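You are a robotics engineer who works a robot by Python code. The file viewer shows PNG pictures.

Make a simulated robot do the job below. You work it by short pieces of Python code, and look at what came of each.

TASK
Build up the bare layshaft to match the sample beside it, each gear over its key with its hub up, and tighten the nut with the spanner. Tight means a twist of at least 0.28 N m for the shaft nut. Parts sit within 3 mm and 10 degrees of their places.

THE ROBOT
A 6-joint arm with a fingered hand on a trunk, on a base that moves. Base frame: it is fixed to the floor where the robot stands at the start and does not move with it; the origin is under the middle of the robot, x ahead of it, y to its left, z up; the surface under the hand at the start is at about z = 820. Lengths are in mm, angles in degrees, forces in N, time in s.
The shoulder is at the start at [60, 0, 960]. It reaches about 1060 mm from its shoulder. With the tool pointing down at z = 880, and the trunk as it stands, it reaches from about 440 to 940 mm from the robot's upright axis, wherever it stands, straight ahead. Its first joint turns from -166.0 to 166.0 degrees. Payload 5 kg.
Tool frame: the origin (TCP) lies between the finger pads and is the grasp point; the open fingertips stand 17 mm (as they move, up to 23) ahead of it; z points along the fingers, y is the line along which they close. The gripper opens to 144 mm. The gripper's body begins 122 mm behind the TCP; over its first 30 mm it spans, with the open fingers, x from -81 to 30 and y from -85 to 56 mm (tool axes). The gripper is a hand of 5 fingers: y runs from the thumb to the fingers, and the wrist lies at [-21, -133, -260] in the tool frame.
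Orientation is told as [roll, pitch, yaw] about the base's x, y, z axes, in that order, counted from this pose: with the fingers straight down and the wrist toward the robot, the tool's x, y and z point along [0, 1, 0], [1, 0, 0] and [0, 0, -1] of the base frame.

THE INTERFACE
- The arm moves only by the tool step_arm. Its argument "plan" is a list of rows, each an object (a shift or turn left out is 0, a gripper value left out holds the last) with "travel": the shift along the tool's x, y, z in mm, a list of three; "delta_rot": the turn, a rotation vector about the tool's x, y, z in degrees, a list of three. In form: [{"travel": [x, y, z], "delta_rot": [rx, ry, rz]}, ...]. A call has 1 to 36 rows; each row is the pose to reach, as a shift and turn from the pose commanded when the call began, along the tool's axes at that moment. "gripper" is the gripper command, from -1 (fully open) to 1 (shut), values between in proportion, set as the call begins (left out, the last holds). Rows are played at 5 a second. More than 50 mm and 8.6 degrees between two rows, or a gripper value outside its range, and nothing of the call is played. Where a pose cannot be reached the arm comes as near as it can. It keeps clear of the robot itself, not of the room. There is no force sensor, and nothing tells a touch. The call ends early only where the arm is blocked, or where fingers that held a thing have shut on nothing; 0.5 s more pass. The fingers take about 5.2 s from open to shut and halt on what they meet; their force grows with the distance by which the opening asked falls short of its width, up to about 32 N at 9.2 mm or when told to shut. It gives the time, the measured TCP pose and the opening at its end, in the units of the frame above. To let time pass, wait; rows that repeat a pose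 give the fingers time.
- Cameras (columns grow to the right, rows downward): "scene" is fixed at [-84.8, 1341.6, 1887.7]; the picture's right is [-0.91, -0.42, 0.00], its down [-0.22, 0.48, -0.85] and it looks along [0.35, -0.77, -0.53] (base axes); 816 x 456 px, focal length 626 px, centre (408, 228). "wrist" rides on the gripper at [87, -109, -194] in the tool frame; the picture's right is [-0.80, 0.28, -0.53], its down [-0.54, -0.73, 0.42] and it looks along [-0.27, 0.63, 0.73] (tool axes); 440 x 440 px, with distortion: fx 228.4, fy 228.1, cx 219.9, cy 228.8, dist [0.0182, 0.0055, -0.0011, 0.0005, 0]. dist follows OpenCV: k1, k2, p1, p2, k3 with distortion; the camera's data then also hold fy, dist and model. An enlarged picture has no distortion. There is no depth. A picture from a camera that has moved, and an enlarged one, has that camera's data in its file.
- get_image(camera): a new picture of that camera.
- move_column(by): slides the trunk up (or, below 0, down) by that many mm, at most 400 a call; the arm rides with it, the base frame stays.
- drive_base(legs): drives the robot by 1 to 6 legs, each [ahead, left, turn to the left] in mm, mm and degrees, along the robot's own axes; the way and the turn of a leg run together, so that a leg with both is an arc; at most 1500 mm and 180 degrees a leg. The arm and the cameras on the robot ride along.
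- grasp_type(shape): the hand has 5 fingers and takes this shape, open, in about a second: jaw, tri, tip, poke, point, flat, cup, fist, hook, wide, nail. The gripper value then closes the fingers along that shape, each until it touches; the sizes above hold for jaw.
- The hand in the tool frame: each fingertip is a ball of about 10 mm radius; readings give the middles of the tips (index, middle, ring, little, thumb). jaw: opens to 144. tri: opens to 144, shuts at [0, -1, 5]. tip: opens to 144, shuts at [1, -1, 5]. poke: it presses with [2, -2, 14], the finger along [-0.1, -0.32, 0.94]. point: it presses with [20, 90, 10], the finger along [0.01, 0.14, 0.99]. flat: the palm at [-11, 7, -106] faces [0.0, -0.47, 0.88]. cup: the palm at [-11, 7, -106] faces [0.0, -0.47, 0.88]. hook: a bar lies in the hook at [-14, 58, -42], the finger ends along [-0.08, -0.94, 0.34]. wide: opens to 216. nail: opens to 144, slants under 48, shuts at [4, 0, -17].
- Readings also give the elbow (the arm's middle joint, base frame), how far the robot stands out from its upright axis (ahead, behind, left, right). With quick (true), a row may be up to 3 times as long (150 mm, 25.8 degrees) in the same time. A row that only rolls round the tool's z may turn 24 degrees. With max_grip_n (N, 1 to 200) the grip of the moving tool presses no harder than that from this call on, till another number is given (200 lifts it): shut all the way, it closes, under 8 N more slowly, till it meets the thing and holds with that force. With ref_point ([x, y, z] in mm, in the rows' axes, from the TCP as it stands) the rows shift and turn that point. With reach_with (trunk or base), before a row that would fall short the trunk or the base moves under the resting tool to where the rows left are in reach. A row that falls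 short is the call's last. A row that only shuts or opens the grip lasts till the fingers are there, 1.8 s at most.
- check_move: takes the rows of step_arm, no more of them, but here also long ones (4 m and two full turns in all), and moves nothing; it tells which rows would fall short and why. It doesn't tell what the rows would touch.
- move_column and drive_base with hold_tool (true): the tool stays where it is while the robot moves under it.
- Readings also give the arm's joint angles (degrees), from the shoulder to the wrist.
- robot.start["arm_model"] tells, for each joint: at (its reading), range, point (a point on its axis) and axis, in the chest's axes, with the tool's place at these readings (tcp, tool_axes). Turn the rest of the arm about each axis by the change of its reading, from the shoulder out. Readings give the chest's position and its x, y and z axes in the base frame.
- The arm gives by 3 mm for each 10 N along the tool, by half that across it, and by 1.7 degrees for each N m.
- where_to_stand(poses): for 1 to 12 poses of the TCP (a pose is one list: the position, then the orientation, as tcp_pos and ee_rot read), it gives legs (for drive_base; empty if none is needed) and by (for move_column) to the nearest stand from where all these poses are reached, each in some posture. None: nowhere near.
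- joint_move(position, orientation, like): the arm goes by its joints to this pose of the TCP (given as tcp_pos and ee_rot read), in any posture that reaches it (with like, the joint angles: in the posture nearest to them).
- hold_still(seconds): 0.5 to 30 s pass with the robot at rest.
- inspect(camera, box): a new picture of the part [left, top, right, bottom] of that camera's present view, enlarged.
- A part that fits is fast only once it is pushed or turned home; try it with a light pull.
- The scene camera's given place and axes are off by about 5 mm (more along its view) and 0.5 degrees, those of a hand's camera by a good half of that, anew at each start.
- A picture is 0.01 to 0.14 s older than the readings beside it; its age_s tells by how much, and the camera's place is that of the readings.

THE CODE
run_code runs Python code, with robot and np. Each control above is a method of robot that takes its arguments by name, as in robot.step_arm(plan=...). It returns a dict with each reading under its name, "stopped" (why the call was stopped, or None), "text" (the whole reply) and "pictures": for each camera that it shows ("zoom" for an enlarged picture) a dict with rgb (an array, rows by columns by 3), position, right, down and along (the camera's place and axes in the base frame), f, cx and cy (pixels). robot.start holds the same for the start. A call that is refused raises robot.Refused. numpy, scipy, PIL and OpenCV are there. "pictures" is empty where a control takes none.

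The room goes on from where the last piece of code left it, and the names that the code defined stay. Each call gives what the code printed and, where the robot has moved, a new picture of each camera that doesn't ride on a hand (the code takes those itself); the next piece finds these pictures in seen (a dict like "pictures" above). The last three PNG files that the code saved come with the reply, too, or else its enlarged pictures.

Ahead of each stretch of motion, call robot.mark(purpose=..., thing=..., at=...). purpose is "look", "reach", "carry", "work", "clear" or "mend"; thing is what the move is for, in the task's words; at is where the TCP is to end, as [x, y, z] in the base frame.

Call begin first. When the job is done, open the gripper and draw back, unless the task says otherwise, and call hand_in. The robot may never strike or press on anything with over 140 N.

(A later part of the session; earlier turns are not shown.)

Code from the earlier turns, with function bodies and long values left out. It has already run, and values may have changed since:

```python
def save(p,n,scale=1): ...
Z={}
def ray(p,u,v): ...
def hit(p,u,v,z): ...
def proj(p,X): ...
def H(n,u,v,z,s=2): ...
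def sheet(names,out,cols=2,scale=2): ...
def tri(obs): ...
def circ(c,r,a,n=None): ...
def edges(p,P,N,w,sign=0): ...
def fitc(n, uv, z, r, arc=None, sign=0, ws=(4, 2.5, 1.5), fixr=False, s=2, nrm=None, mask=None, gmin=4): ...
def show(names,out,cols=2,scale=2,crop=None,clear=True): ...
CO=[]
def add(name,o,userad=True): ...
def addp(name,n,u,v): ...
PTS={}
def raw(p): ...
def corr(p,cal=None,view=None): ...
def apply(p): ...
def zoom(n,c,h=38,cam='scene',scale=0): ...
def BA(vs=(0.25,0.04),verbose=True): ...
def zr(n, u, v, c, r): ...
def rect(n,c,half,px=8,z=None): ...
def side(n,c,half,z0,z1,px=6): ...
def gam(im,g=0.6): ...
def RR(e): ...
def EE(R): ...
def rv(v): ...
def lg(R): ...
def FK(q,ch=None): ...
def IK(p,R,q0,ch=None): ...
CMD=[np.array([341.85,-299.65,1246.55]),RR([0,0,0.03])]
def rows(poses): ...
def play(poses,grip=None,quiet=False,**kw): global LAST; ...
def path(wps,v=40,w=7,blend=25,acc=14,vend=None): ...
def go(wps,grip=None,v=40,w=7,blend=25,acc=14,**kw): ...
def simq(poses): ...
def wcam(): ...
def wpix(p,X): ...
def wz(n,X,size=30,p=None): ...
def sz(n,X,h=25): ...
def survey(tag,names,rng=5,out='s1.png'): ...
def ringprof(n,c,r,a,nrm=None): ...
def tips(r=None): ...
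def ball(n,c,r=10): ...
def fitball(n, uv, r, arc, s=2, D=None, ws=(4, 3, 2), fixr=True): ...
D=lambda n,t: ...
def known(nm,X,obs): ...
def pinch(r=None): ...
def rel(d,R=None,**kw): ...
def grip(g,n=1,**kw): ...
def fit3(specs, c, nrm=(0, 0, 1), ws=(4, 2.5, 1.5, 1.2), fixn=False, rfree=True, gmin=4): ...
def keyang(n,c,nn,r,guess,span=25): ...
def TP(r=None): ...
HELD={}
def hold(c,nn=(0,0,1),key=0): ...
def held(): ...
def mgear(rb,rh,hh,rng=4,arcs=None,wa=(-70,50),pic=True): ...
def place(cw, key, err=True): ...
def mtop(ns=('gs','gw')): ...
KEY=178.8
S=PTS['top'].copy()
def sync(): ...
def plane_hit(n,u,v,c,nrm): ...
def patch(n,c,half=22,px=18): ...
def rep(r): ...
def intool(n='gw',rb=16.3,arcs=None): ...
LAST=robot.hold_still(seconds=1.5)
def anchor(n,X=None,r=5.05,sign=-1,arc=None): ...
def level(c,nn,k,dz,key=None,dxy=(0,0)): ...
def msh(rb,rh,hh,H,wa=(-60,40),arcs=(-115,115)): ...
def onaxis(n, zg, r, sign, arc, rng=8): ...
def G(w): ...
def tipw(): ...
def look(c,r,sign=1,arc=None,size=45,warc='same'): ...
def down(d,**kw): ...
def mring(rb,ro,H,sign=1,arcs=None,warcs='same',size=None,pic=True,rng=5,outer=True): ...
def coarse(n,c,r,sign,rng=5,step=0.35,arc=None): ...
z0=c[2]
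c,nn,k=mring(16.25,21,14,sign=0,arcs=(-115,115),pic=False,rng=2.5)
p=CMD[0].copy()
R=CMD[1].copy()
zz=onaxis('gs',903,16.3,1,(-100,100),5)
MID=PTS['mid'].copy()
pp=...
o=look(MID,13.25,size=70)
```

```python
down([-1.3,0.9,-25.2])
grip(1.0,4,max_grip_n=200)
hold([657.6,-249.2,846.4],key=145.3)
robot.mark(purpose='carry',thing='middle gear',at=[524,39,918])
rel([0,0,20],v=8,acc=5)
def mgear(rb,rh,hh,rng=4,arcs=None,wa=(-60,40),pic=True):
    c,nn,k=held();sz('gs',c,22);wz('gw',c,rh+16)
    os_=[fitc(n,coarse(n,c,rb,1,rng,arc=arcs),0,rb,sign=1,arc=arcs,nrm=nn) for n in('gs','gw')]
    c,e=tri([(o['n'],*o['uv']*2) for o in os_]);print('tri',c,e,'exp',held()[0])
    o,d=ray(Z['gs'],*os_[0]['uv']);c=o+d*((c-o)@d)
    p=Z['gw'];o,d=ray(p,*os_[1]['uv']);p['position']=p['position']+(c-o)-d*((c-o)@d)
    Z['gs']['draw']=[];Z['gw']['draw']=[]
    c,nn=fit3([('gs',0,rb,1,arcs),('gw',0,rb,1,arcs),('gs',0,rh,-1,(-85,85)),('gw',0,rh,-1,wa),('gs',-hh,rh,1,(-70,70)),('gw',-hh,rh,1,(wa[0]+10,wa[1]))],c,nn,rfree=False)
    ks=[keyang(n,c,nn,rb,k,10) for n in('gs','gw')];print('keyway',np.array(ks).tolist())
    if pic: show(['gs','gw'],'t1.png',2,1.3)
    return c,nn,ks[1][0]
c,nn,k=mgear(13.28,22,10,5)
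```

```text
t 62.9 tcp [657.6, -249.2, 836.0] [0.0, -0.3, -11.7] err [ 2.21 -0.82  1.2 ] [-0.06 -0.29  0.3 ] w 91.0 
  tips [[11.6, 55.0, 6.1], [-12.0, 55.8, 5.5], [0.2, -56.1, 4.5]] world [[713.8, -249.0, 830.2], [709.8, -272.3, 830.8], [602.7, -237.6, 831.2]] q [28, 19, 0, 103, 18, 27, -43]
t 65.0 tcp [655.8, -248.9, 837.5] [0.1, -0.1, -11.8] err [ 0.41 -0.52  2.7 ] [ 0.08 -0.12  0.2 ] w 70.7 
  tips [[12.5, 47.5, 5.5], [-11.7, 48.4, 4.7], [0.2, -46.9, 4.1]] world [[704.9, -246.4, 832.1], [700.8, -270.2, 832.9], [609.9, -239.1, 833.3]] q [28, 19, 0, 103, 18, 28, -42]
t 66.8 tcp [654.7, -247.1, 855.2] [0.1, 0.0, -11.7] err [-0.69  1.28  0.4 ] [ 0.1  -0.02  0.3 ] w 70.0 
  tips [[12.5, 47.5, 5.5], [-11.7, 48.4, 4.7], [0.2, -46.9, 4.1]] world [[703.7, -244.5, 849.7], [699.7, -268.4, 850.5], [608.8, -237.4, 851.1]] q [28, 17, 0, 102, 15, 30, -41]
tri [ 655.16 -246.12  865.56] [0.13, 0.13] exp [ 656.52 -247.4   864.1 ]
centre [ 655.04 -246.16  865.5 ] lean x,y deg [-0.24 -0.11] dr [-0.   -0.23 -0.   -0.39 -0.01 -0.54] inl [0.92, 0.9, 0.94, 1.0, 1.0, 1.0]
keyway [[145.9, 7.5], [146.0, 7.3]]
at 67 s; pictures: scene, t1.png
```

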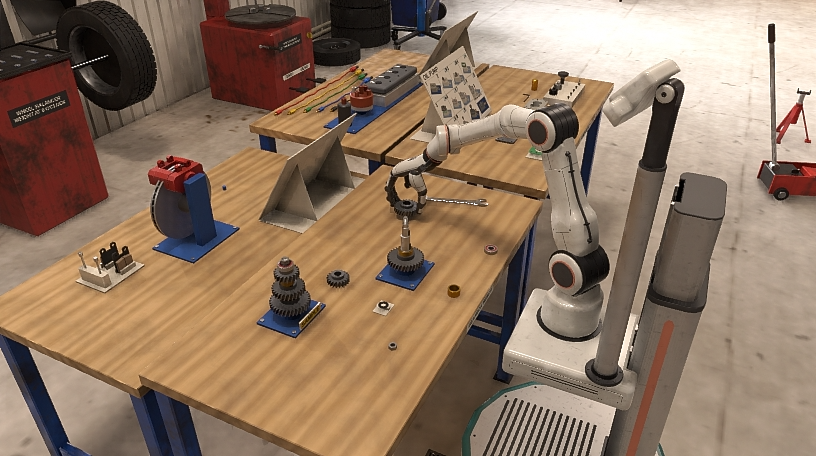

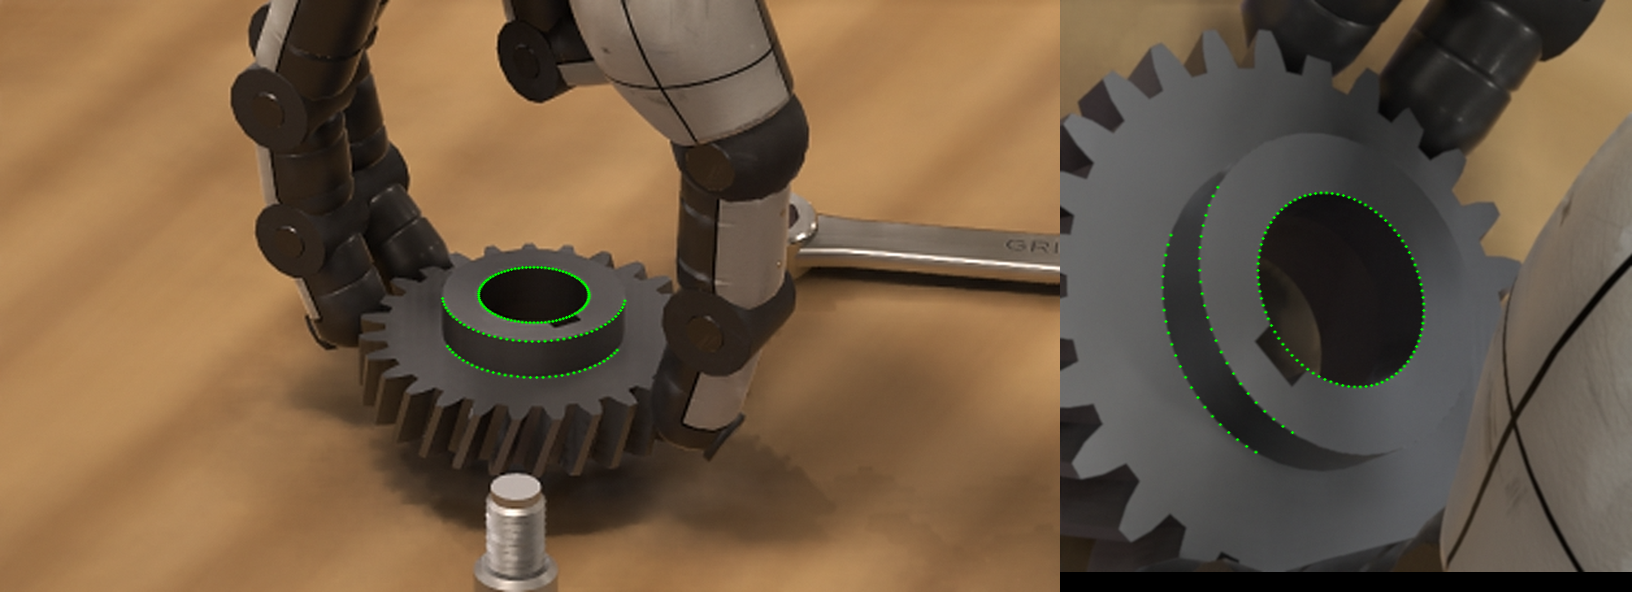

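```python
T=tipw();sz('g2',c-[0,0,8],14.5)
b=fitball('g2',proj(Z['g2'],T[2])*2,10.6,(85,175),2,D('g2',T[2]),ws=(5,3,2))
nx=TP()[1][:,0];X=plane_hit('g2',*b,c,nx);print(X,X-T[2],'under face',c[2]-10-X[2],np.linalg.norm((X-c)[:2]))
for t in T: ball('g2',t,9.8)
intool(rb=13.28)
Z['g2']['rgb']=gam(Z['g2']['rgb']);show(['g2'],'t1.png',1,2)
```

```text
g2 [1195.32  646.02] 10.6 0.7333333333333333
[ 607.7  -236.34  852.2 ] [-1.11  1.05  1.1 ] under face 3.301508767568862 48.347528917969605
in tool: by plane [ 0.38  1.29 -8.9 ] by size [-0.47  2.38 -7.17] inl 0.9 key 146.0
at 67 s; pictures: t1.png
```

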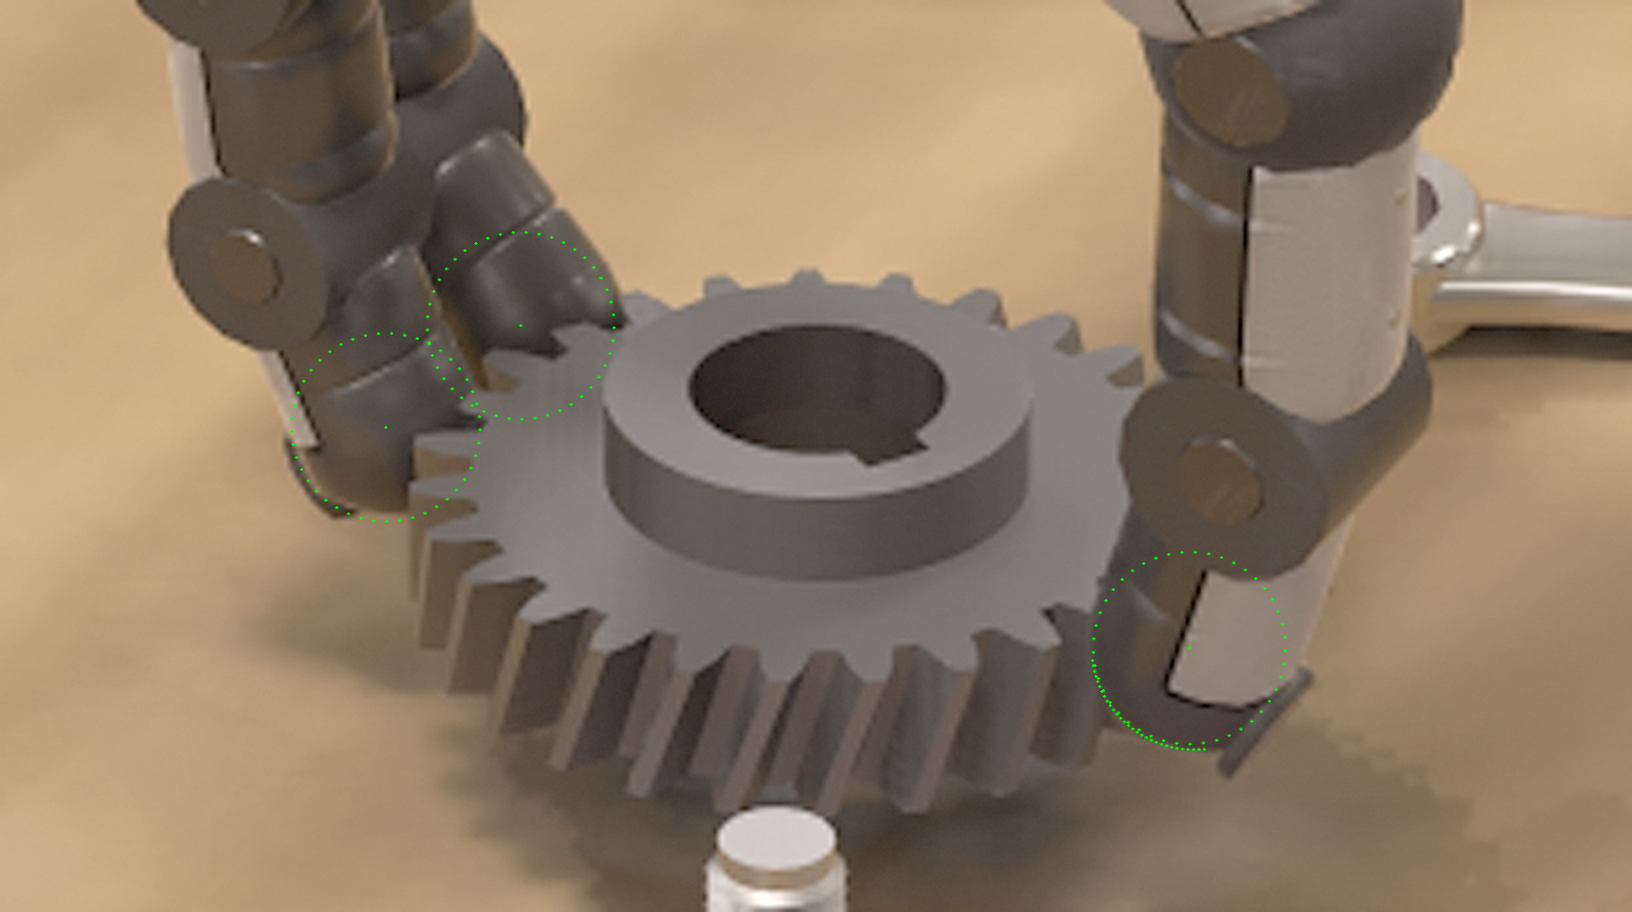

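```python
hold(c+[0.4,-.4,-.8],nn,k)
p1,R1=place([S[0],S[1],1054],KEY,False);p2,R2=place([S[0],S[1],1002],KEY,False)
pp=path([([645,-225,985],[0,0,-6]),([570,-60,p1[2]],[0,0,12]),(p1,R1),(p2,R2,10)],v=21,blend=24,acc=5);simq(pp)
print(np.array([p+R@HELD['c'] for p,R in pp])[-9:-3])
play(pp)
c,nn,k=msh(13.28,22,10,26,arcs=None)
```

```text
rows 30 end q [  5. -16.   0. 119.   8.  52. -51.] margin 28 max step 3.3
[[ 532.48   22.99 1053.72]
 [ 528.05   32.56 1051.35]
 [ 525.94   37.12 1046.05]
 [ 525.14   38.87 1037.99]
 [ 524.96   39.25 1028.42]
 [ 524.95   39.27 1018.46]]
t 73.2 tcp [522.9, 40.0, 992.9] [0.0, 0.3, 20.8] err [-1.69  1.62  0.4 ] [ 0.02  0.1  -0.3 ] w 70.0 
  tips [[12.5, 47.5, 5.5], [-11.7, 48.4, 4.7], [0.2, -46.9, 4.1]] world [[562.8, 68.5, 987.2], [572.3, 46.2, 987.9], [479.0, 23.5, 989.0]] q [5, -16, 0, 119, 8, 52, -50]
anchor [0.94 0.05 0.71] r 5.04 inl 0.92
tri [ 524.9    40.45 1001.4 ] [0.05, 0.05] exp [ 523.28   40.88 1002.4 ]
centre [ 524.94   40.44 1001.43] lean x,y deg [0.01 0.06] dr [ 0.01  0.02 -0.    0.   -0.   -0.01] inl [0.84, 0.87, 0.93, 1.0, 1.0, 1.0]
keyway [[178.8, 7.5], [178.5, 7.5]]
off [-0.    1.17 -2.02] bottom [ -0.01   1.14 975.43]
at 73 s; pictures: scene, t1.png
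```

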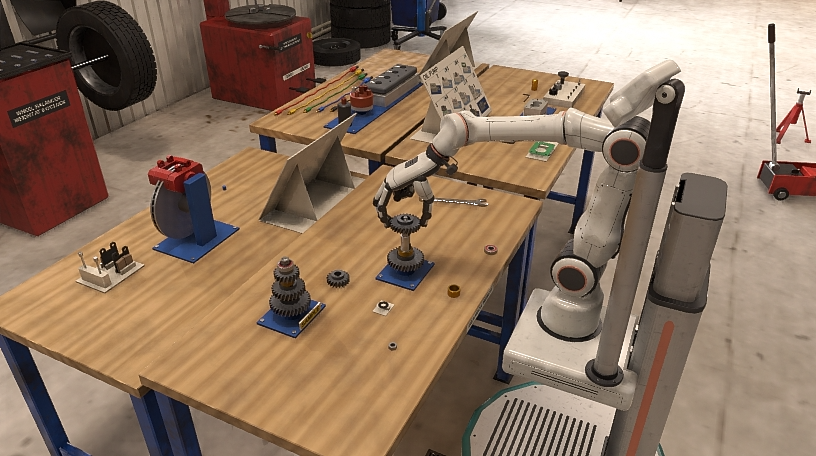

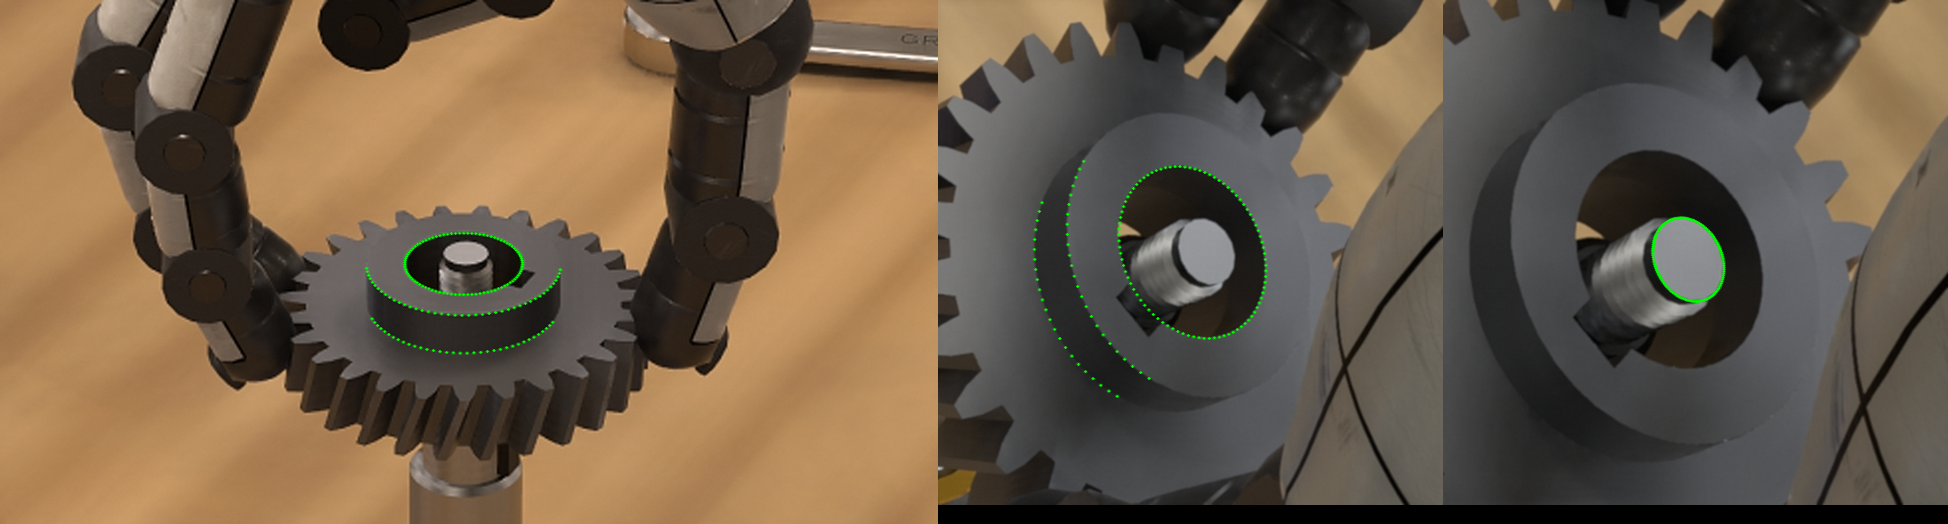

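```python
p,R=level(c,nn,k,0);z0=c[2]
go([(p+[0,0,-5],R),(p+[0,0,977-z0],R)],v=8,acc=5,blend=3)
c,nn,k=msh(13.28,22,10,26)
def follows(rh,arc=(-85,85),sign=-1,tol=1.8):
    h=held()[0];sz('gs',h+[0,0,10],24);zz=onaxis('gs',h[2],rh,sign,arc);print('expected',h[2].round(1),'seen',zz)
    return abs(zz[0]-h[2])<tol and LAST['tcp_pos'][2]-CMD[0][2]<2
if np.linalg.norm((c-S)[:2])<1.0:
    p,R=level(c,nn,k,0);z0=c[2]
    go([(p+[0,0,-2],R),(p+[0,0,966-z0],R)],v=5,acc=5,blend=2)
    if follows(22):
        go([(p+[0,0,946-z0],R)],v=7,acc=5)
        if follows(22):
            go([(p+[0,0,928-z0],R)],v=7,acc=5);follows(22)
    show(['gs'],'t2.png',1,1.5)
```

```text
t 74.5 tcp [522.1, 37.1, 968.9] [0.0, 0.3, 21.4] err [-2.5  -0.11  0.83] [-0.04  0.12 -0.  ] w 70.0 
  tips [[12.5, 48.1, 6.3], [-11.7, 48.4, 4.7], [0.2, -46.9, 4.1]] world [[562.3, 66.3, 962.3], [571.4, 43.9, 963.9], [478.3, 20.2, 965.0]] q [5, -15, 0, 122, 11, 48, -52]
anchor [ 0.71 -0.73  0.83] r 4.97 inl 0.6
tri [524.55  39.66 976.89] [0.07, 0.07] exp [524.14  37.56 977.43]
centre [524.61  39.65 976.96] lean x,y deg [0.07 0.13] dr [ 0.01  0.   -0.01  0.   -0.   -0.  ] inl [0.63, 0.8, 0.91, 1.0, 1.0, 0.87]
keyway [[179.0, 7.5], [179.0, 7.4]]
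off [ -0.34   0.38 -26.5 ] bottom [ -0.37   0.32 950.96]
t 75.6 tcp [523.8, 39.5, 956.9] [0.0, 0.3, 21.4] err [-1.14  2.64 -0.2 ] [-0.17  0.19  0.2 ] w 70.0 
  tips [[12.5, 48.1, 6.3], [-11.7, 48.4, 4.7], [0.2, -46.9, 4.1]] world [[564.0, 68.7, 950.3], [573.1, 46.3, 951.9], [480.0, 22.6, 953.0]] q [5, -15, 0, 123, 12, 47, -53]
expected 965.0 seen (np.float64(965.9), np.float64(18.0))
t 77.0 tcp [524.0, 38.0, 937.0] [0.0, 0.3, 21.4] err [-0.94  1.14 -0.1 ] [-0.17  0.19  0.2 ] w 69.2 
  tips [[13.0, 45.9, 5.2], [-10.3, 47.3, 6.0], [-0.3, -46.8, 3.8]] world [[562.0, 66.8, 931.6], [571.8, 45.7, 930.8], [480.5, 20.6, 933.4]] q [5, -14, 0, 125, 14, 44, -54]
expected 945.1 seen (np.float64(946.3), np.float64(17.3))
t 78.2 tcp [523.5, 38.9, 919.1] [0.0, 0.3, 21.3] err [-1.44  2.04 -0.  ] [-0.17  0.19  0.1 ] w 69.2 
  tips [[12.1, 47.6, 5.8], [-10.3, 47.3, 6.0], [0.1, -48.5, 4.3]] world [[563.4, 67.5, 913.1], [571.3, 46.5, 912.9], [478.3, 21.4, 915.1]] q [5, -13, 0, 127, 17, 41, -55]
expected 927.2 seen (np.float64(928.4), np.float64(14.6))
at 78 s; pictures: scene, t1.png, t2.png
```

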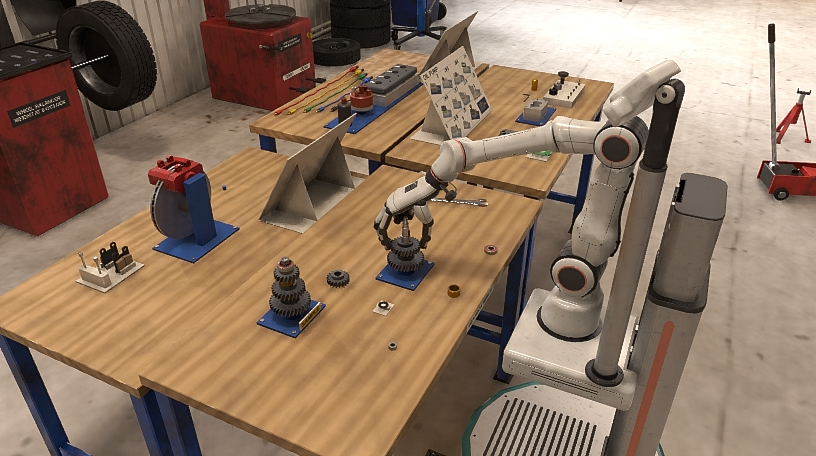

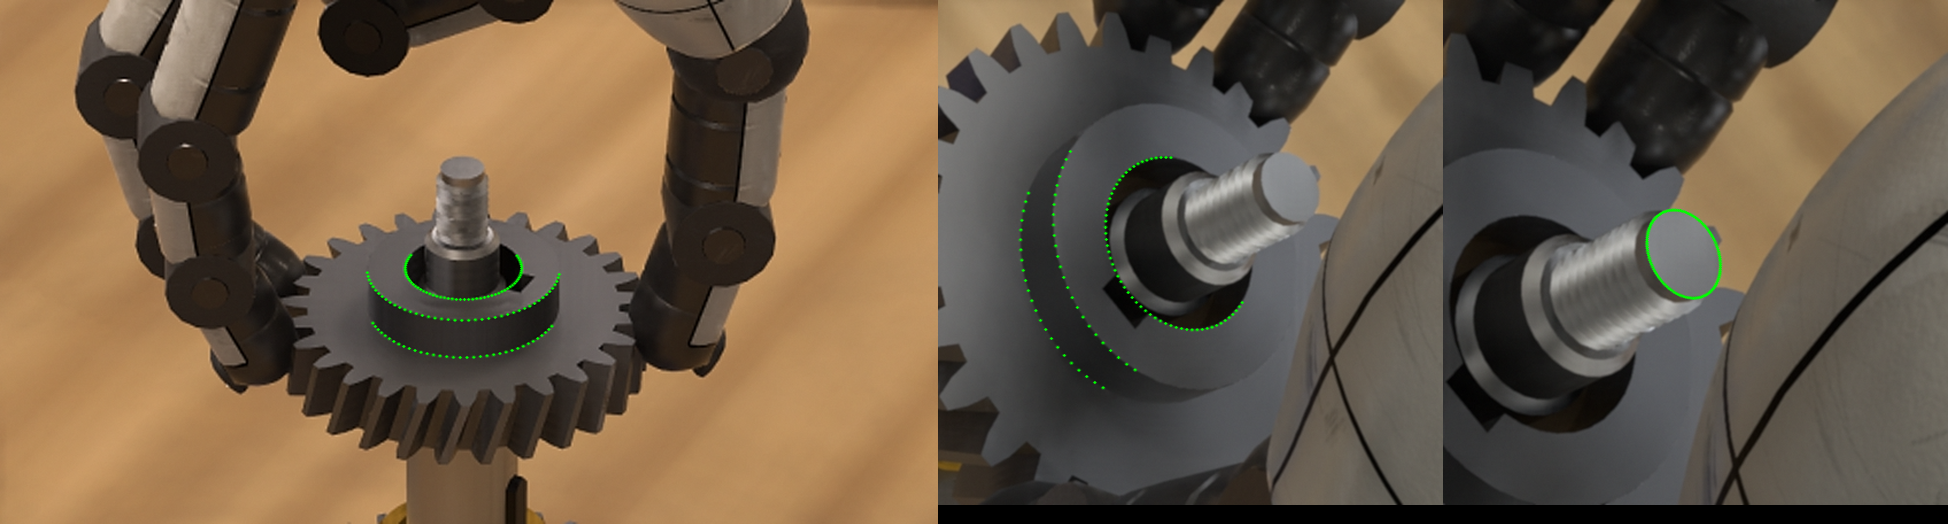

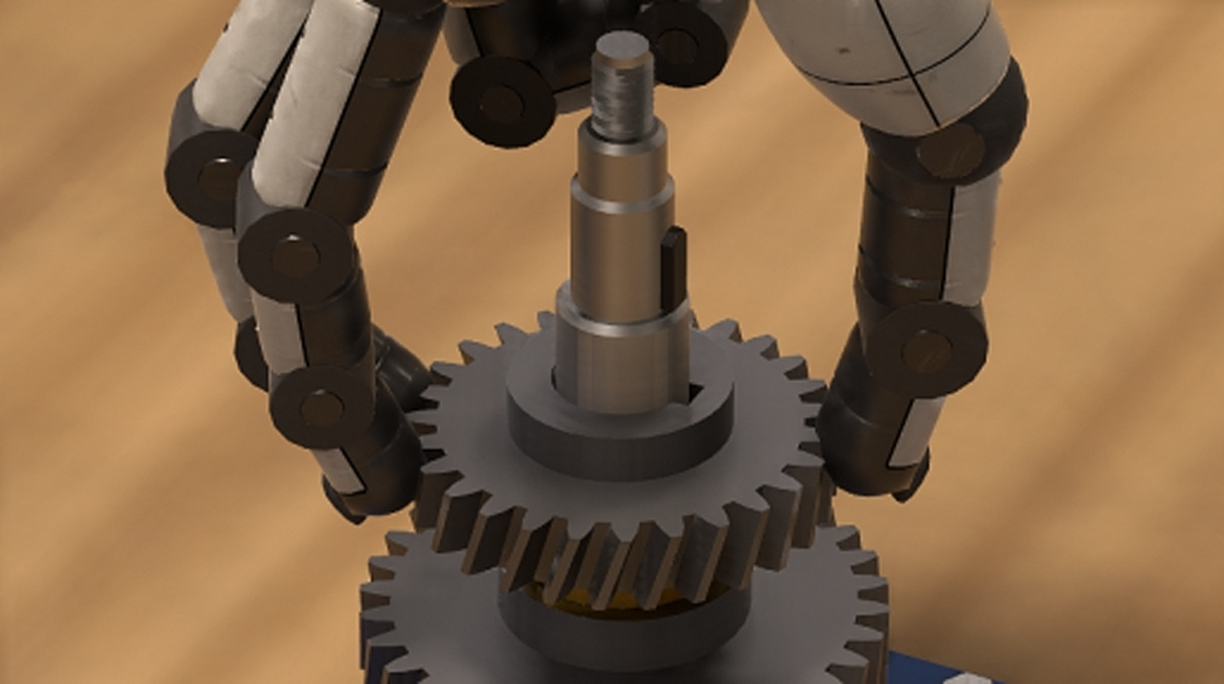

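```python
o=[q for q in CO if q['name']=='sp2'][0];SP2=hit(Z['wash'],*o['uv'],840.3);print(SP2,zr('wash',1222,214,SP2,17))
for y in(60,70,80,90): print(y,IK(np.array([364,74,837]),RR([0,0,y]),LAST['joint angles']))
pp=path([([525,39,1050],[0,0,30]),([385,70,1030],[0,0,62],35),([SP2[0],SP2[1],940],[0,0,80],32),([SP2[0],SP2[1]-1,866],[0,0,82],18)],v=35,blend=30);simq(pp)
print(robot.check_move(plan=rows(pp))['text'])
print(np.array([p for p,R in pp])[3:9])
```

```text
[363.74  73.69 840.3 ] (np.float64(820.6), np.float64(111.7))
60 (array([  11.53,  -22.03,    0.  ,  147.35,   30.2 ,   60.7 , -116.68]), np.float64(3.4879670986991857e-13), np.float64(-0.3543735465437692))
70 (array([  11.89,  -17.51,    0.  ,  143.89,   26.8 ,   67.12, -126.82]), np.float64(2.8978702034338595e-13), np.float64(3.1131155745275123))
80 (array([  11.44,  -13.28,    0.  ,  140.33,   22.63,   73.04, -135.7 ]), np.float64(4.357553243243256e-13), np.float64(6.667645308257448))
90 (array([  10.35,   -9.4 ,    0.  ,  136.79,   17.98,   78.56, -143.77]), np.float64(2.92939712403203e-13), np.float64(10.208734388849024))
rows 18 end q [  12.  -15.    0.  137.   18.   79. -136.] margin 10 max step 10.0
every row is in reach
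fingertips at the last pose, as now bent (base frame): [[357.0, 122.0, 860.0], [381.0, 119.0, 860.0], [398.0, 62.0, 959.0], [413.0, 58.0, 966.0], [357.0, 25.0, 862.0]]
[[ 524.97   38.45 1016.34]
 [ 519.47   40.14 1043.89]
 [ 493.82   45.9  1045.54]
 [ 463.52   52.61 1041.22]
 [ 433.21   59.33 1036.89]
 [ 403.2    65.96 1032.16]]
at 78 s; pictures: scene
```

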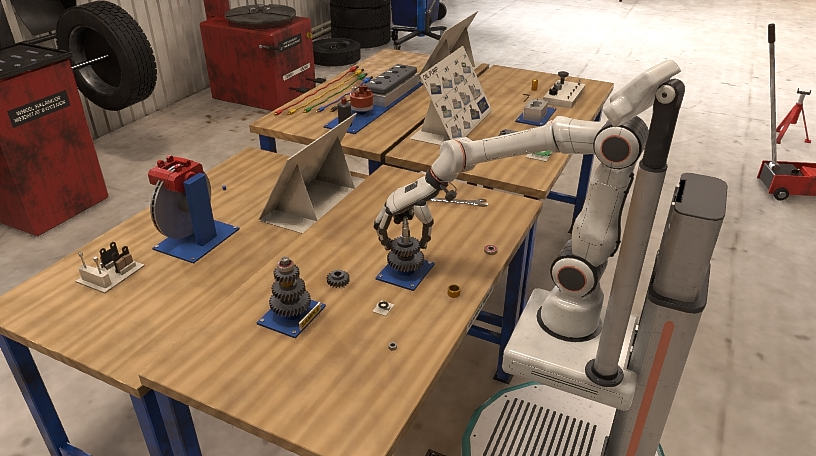

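```python
def clear(thing,w,z=1038,yaw=None,wait=2):
    robot.mark(purpose='clear',thing=thing,at=[float(S[0]),float(S[1]),z])
    R=CMD[1] if yaw is None else RR([0,0,yaw])
    play([(CMD[0].copy(),CMD[1].copy())]*wait+path([([CMD[0][0],CMD[0][1],z],R)],v=32),G(w))
clear('middle gear',86,yaw=30)
robot.mark(purpose='reach',thing='tall spacer',at=[364,72,837])
go([([385,70,1035],[0,0,62],35),([SP2[0],SP2[1],940],[0,0,80],32),([SP2[0],SP2[1]-1,866],[0,0,82],18)],G(46),v=35,blend=30)
o=look(SP2,13.28,sign=0)
```

```text
t 81.8 tcp [522.9, 38.6, 1037.8] [-0.2, -0.1, 30.1] err [-2.04  1.74 -0.2 ] [-0.12 -0.19  0.1 ] w 86.5 
  tips [[12.0, 52.6, 5.9], [-13.5, 52.7, 6.2], [0.2, -53.2, 4.2]] world [[562.4, 75.3, 1031.9], [575.3, 53.3, 1031.7], [476.8, 12.1, 1033.5]] q [8, -14, 0, 112, 10, 64, -66]
t 85.2 tcp [362.6, 73.4, 865.4] [-0.2, -0.1, 81.7] err [-1.14  0.71 -0.6 ] [ 0.07 -0.21 -0.3 ] w 47.9 
  tips [[12.1, 32.8, 5.7], [-13.2, 32.2, 4.5], [-0.1, -35.8, 4.6]] world [[355.4, 107.6, 859.7], [380.3, 103.4, 861.0], [357.5, 38.0, 860.7]] q [12, -16, 0, 138, 19, 79, -136]
ls [363.85  73.79 840.3 ] 13.32 0.42
lw [362.39  71.35 840.3 ] 13.23 0.83
at 85 s; pictures: scene, t1.png
```

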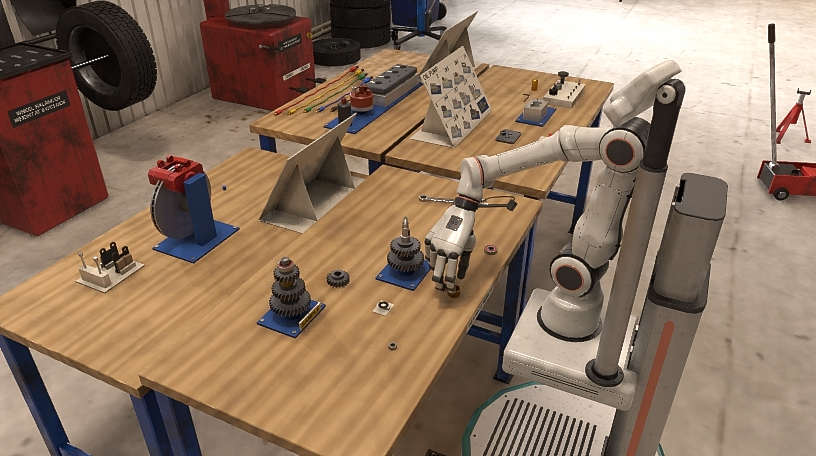

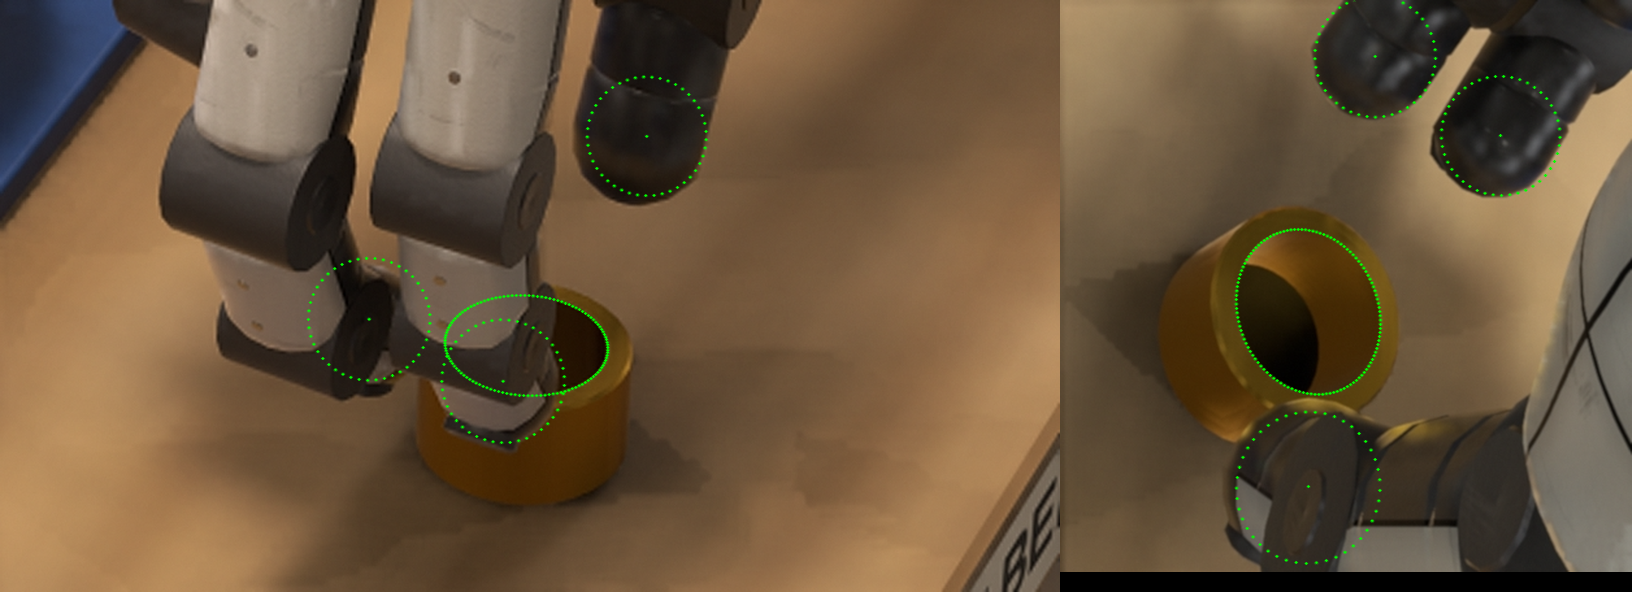

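```python
down([0,-2,-28.8])
grip(1.0,3,max_grip_n=12)
p,R=TP();hold([p[0],p[1]+.3,840.3],key=82)
robot.mark(purpose='carry',thing='tall spacer',at=[524,39,945])
pp=path([([372,70,1040],[0,0,68]),([470,51,1046],[0,0,40])],v=26,blend=24,acc=7);simq(pp)
play(pp)
c,nn,k=mring(13.28,17.5,20,sign=0,rng=3.5)
```

```text
t 86.3 tcp [362.0, 71.5, 837.6] [0.2, -0.1, 81.8] err [-1.74  0.81  0.4 ] [ 0.13  0.18 -0.2 ] w 47.9 
  tips [[12.1, 32.8, 5.7], [-13.2, 32.2, 4.5], [-0.1, -35.8, 4.6]] world [[354.7, 105.7, 832.0], [379.6, 101.5, 833.1], [357.0, 36.1, 832.9]] q [12, -13, 0, 140, 22, 75, -138]
t 88.4 tcp [362.1, 71.4, 837.7] [-0.1, -0.1, 81.9] err [-1.64  0.71  0.5 ] [ 0.09 -0.11 -0.1 ] w 26.5 
  tips [[11.4, 21.5, 4.4], [-12.3, 21.7, 4.8], [0.7, -24.0, 4.4]] world [[353.9, 94.3, 833.3], [377.3, 91.2, 833.0], [358.0, 47.7, 833.3]] q [12, -13, 0, 140, 22, 74, -138]
rows 17 end q [  9. -20.   0. 116.  11.  73. -79.] margin 8 max step 8.1
t 92.3 tcp [469.0, 51.7, 1046.1] [-0.2, 0.1, 40.1] err [-1.   0.7  0.1] [-0.22 -0.05  0.1 ] w 26.5 
  tips [[11.4, 21.5, 4.4], [-12.3, 21.7, 4.8], [0.7, -24.0, 4.4]] world [[478.1, 74.3, 1041.6], [493.5, 56.3, 1041.3], [450.2, 36.8, 1041.7]] q [9, -21, 0, 116, 10, 73, -78]
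tri [ 469.82   52.22 1047.05] [0.33, 0.33] exp [ 469.2    51.93 1048.7 ] [np.float64(0.98), np.float64(1.0)]
centre [ 470.07   52.21 1047.26] lean x,y deg [0.12 0.53] dr [0.03 0.13] inl [1.0, 1.0]
at 92 s; pictures: scene, t1.png
```

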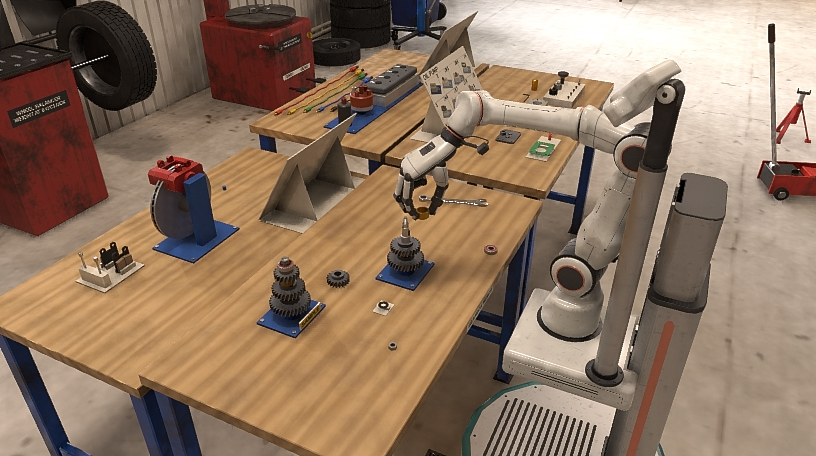

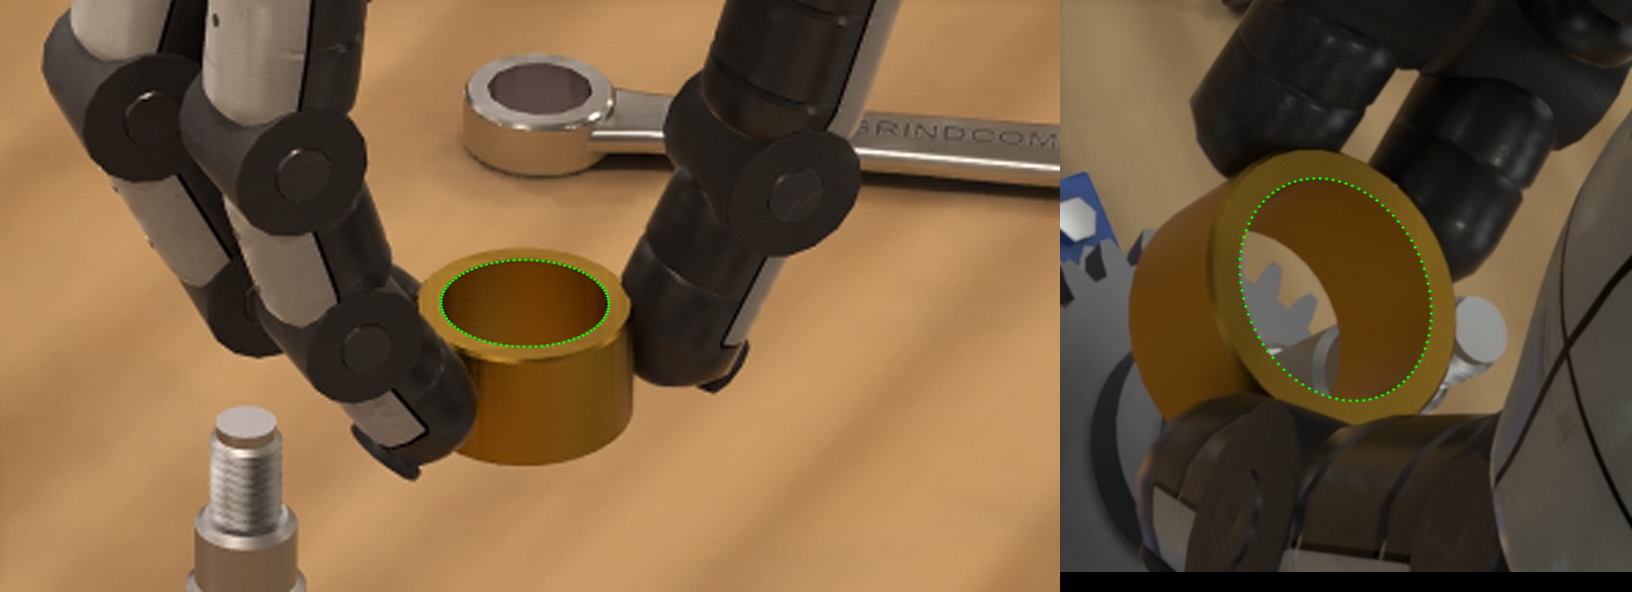

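```python
hold(c,nn,k)
p1,R1=place([S[0],S[1],1046],24);p2,R2=place([S[0],S[1],996],24)
go([(p1,R1),(p2,R2,11)],v=18,blend=16,acc=7)
def mrs(rb,ro,H,arcs=None):
    wz('aw',PTS['top'],16);anchor('aw')
    c,nn,k=mring(rb,ro,H,sign=0,arcs=arcs,pic=False,rng=2.8);print('off',c-S);show(['gs','gw','aw'],'t1.png',3,1.15);return c,nn,k
c,nn,k=mrs(13.28,17.5,20,(-140,140))
assert np.linalg.norm(c-held()[0])<3 and nn[2]>np.cos(np.radians(2))
p,R=level(c,nn,k,0,key=k);z0=c[2]
go([(p+[-1.0,0,-5],R),(p+[-1.0,0,984-z0],R),(p+[-.2,0,972-z0],R)],v=7,acc=5,blend=3)
c,nn,k=mrs(13.28,17.5,20,(-115,115))
```

```text
t 94.9 tcp [523.9, 38.0, 995.8] [0.3, -0.6, 24.0] err [-0.88 -0.39  1.07] [ 0.05 -0.23  0.2 ] w 27.2 
  tips [[11.4, 21.5, 4.4], [-12.3, 21.7, 4.8], [1.1, -25.1, 4.1]] world [[538.9, 57.2, 991.7], [548.8, 35.6, 991.2], [500.6, 28.8, 991.4]] q [6, -16, 0, 119, 11, 54, -57]
anchor [ 1.04 -0.18  0.85] r 4.99 inl 0.92
tri [524.65  40.02 996.99] [0.06, 0.06] exp [525.06  38.18 996.97] [np.float64(0.98), np.float64(0.79)]
centre [524.68  40.04 997.04] lean x,y deg [ 0.25 -0.14] dr [ 0.02 -0.03] inl [0.99, 0.86]
off [-0.27  0.77 -6.41]
t 96.3 tcp [523.8, 39.1, 968.8] [0.3, -0.5, 24.0] err [-1.06  1.48 -0.89] [0.15 0.11 0.2 ] w 27.2 
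  tips [[11.4, 21.5, 4.4], [-12.3, 21.7, 4.8], [1.1, -25.1, 4.1]] world [[538.8, 58.3, 964.6], [548.7, 36.7, 964.1], [500.4, 29.9, 964.5]] q [6, -15, 0, 122, 14, 50, -58]
anchor [1.33 0.09 1.19] r 4.99 inl 0.71
tri [527.84  38.73 967.95] [0.46, 0.46] exp [524.58  41.14 970.04] [np.float64(0.26), np.float64(0.96)]
centre [528.23  38.7  968.17] lean x,y deg [ 0.46 -0.13] dr [-0.63  0.33] inl [0.31, 0.97]
off [  3.28  -0.57 -35.28]
at 96 s; pictures: scene, t1.png
```

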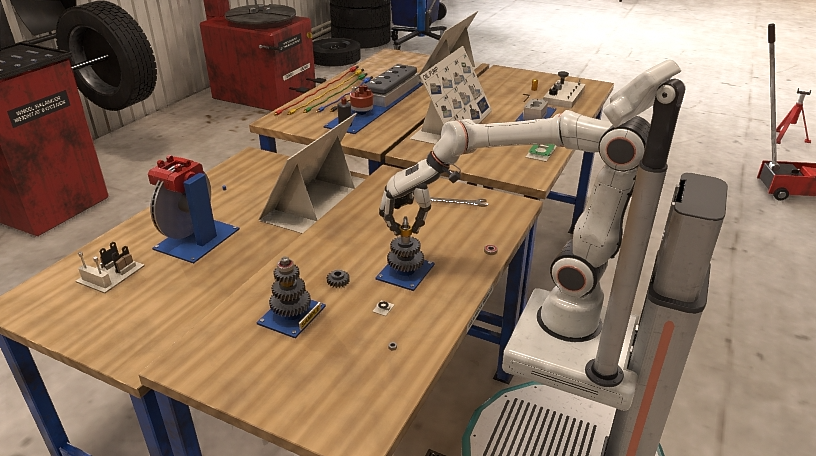

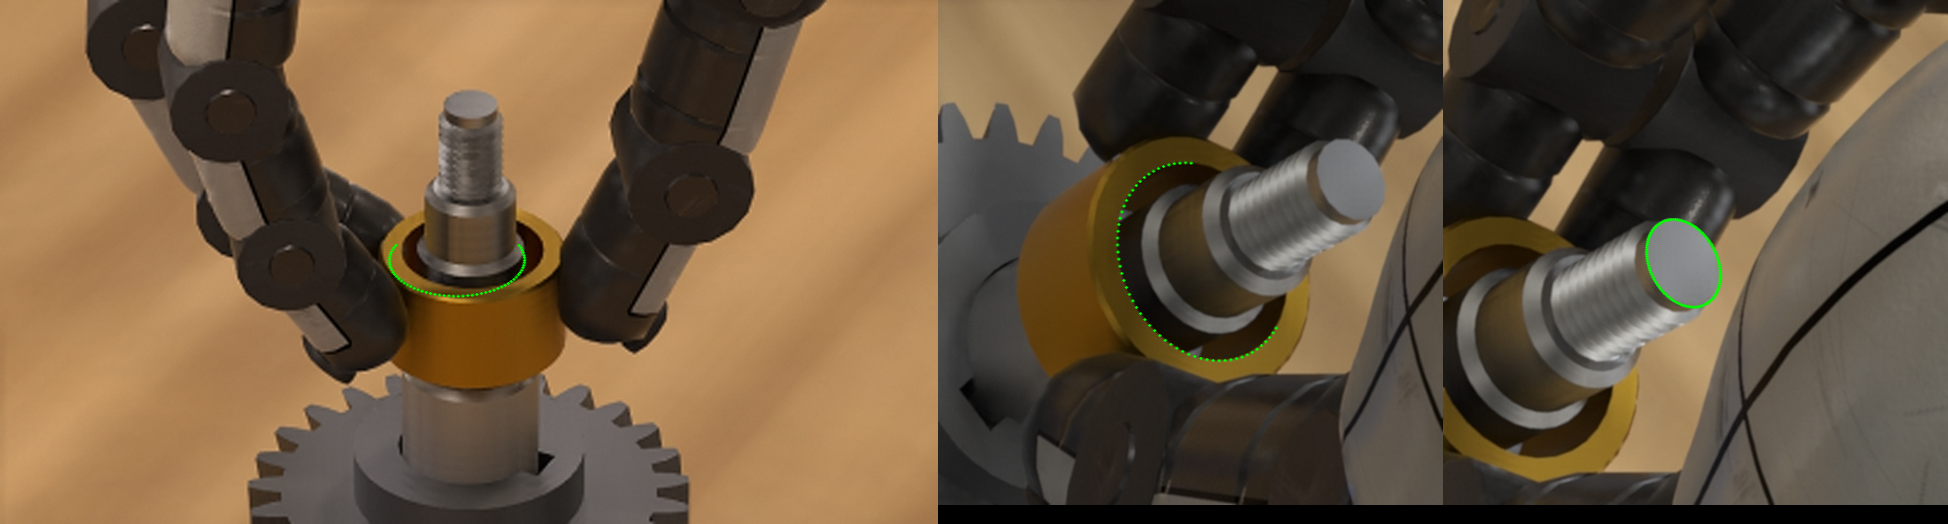

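```python
def mring(rb,ro,H,sign=1,arcs=None,warcs='same',size=None,pic=True,rng=5,ssign=1):
    c,nn,k=held();sz('gs',c,18);wz('gw',c,size or ro+16);wa=arcs if warcs=='same' else warcs
    os_=[fitc(n,coarse(n,c,rb,sg,rg,arc=a),0,rb,sign=sg,arc=a,nrm=nn) for n,a,sg,rg in(('gs',arcs,ssign,rng+2.5),('gw',wa,sign,rng))]
    c,e=tri([(o['n'],*o['uv']*2) for o in os_]);print('tri',c,e,'exp',held()[0],[round(float(o['inl']),2) for o in os_])
    o,d=ray(Z['gs'],*os_[0]['uv']);c=o+d*((c-o)@d)
    p=Z['gw'];o,d=ray(p,*os_[1]['uv']);p['position']=p['position']+(c-o)-d*((c-o)@d)
    Z['gs']['draw']=[];Z['gw']['draw']=[]
    c,nn=fit3([('gs',0,rb,ssign,arcs),('gw',0,rb,sign,wa)],c,nn,ws=(3,2,1.5,1.2))
    if pic: show(['gs','gw'],'t1.png',2,1.3)
    return c,nn,k
c,nn,k=mrs(13.28,17.5,20,(-115,115))
assert np.linalg.norm((c-S)[:2])<1.3
p=CMD[0]-np.r_[(c-S)[:2],0];R=CMD[1].copy();hold(c,nn,k);z0=c[2]
go([(p+[0,0,-2],R),(p+[0,0,961-z0],R)],v=5,acc=5,blend=2)
if follows(13.28,(-100,100),1):
    go([(p+[0,0,948.3-z0],R)],v=6,acc=5);sz('gs',[S[0],S[1],950],20)
show(['gs'],'t2.png',1,1.4)
```

```text
anchor [1.32 0.12 1.18] r 5.03 inl 0.73
tri [524.57  39.42 971.61] [0.05, 0.05] exp [524.58  41.14 970.04] [0.99, 0.96]
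centre [524.62  39.42 971.65] lean x,y deg [ 0.24 -0.  ] dr [-0.01  0.07] inl [1.0, 0.95]
off [ -0.33   0.14 -31.8 ]
t 97.2 tcp [524.0, 37.2, 959.9] [0.3, -0.6, 24.0] err [-1.19 -0.28  0.86] [0.19 0.02 0.2 ] w 26.8 
  tips [[11.4, 21.5, 4.4], [-12.3, 21.7, 4.8], [1.1, -25.1, 4.1]] world [[539.0, 56.4, 955.8], [548.9, 34.8, 955.3], [500.7, 28.0, 955.5]] q [6, -14, 0, 123, 16, 48, -59]
expected 962.8 seen (np.float64(962.1), np.float64(17.2))
t 98.3 tcp [524.1, 38.8, 946.1] [0.3, -0.6, 24.0] err [-1.09  1.32 -0.24] [0.19 0.02 0.2 ] w 26.6 
  tips [[11.4, 21.5, 4.4], [-12.3, 21.7, 4.8], [1.1, -25.1, 4.1]] world [[539.1, 58.0, 942.0], [549.0, 36.4, 941.5], [500.8, 29.6, 941.7]] q [6, -14, 0, 124, 17, 46, -60]
at 98 s; pictures: scene, t1.png, t2.png
```

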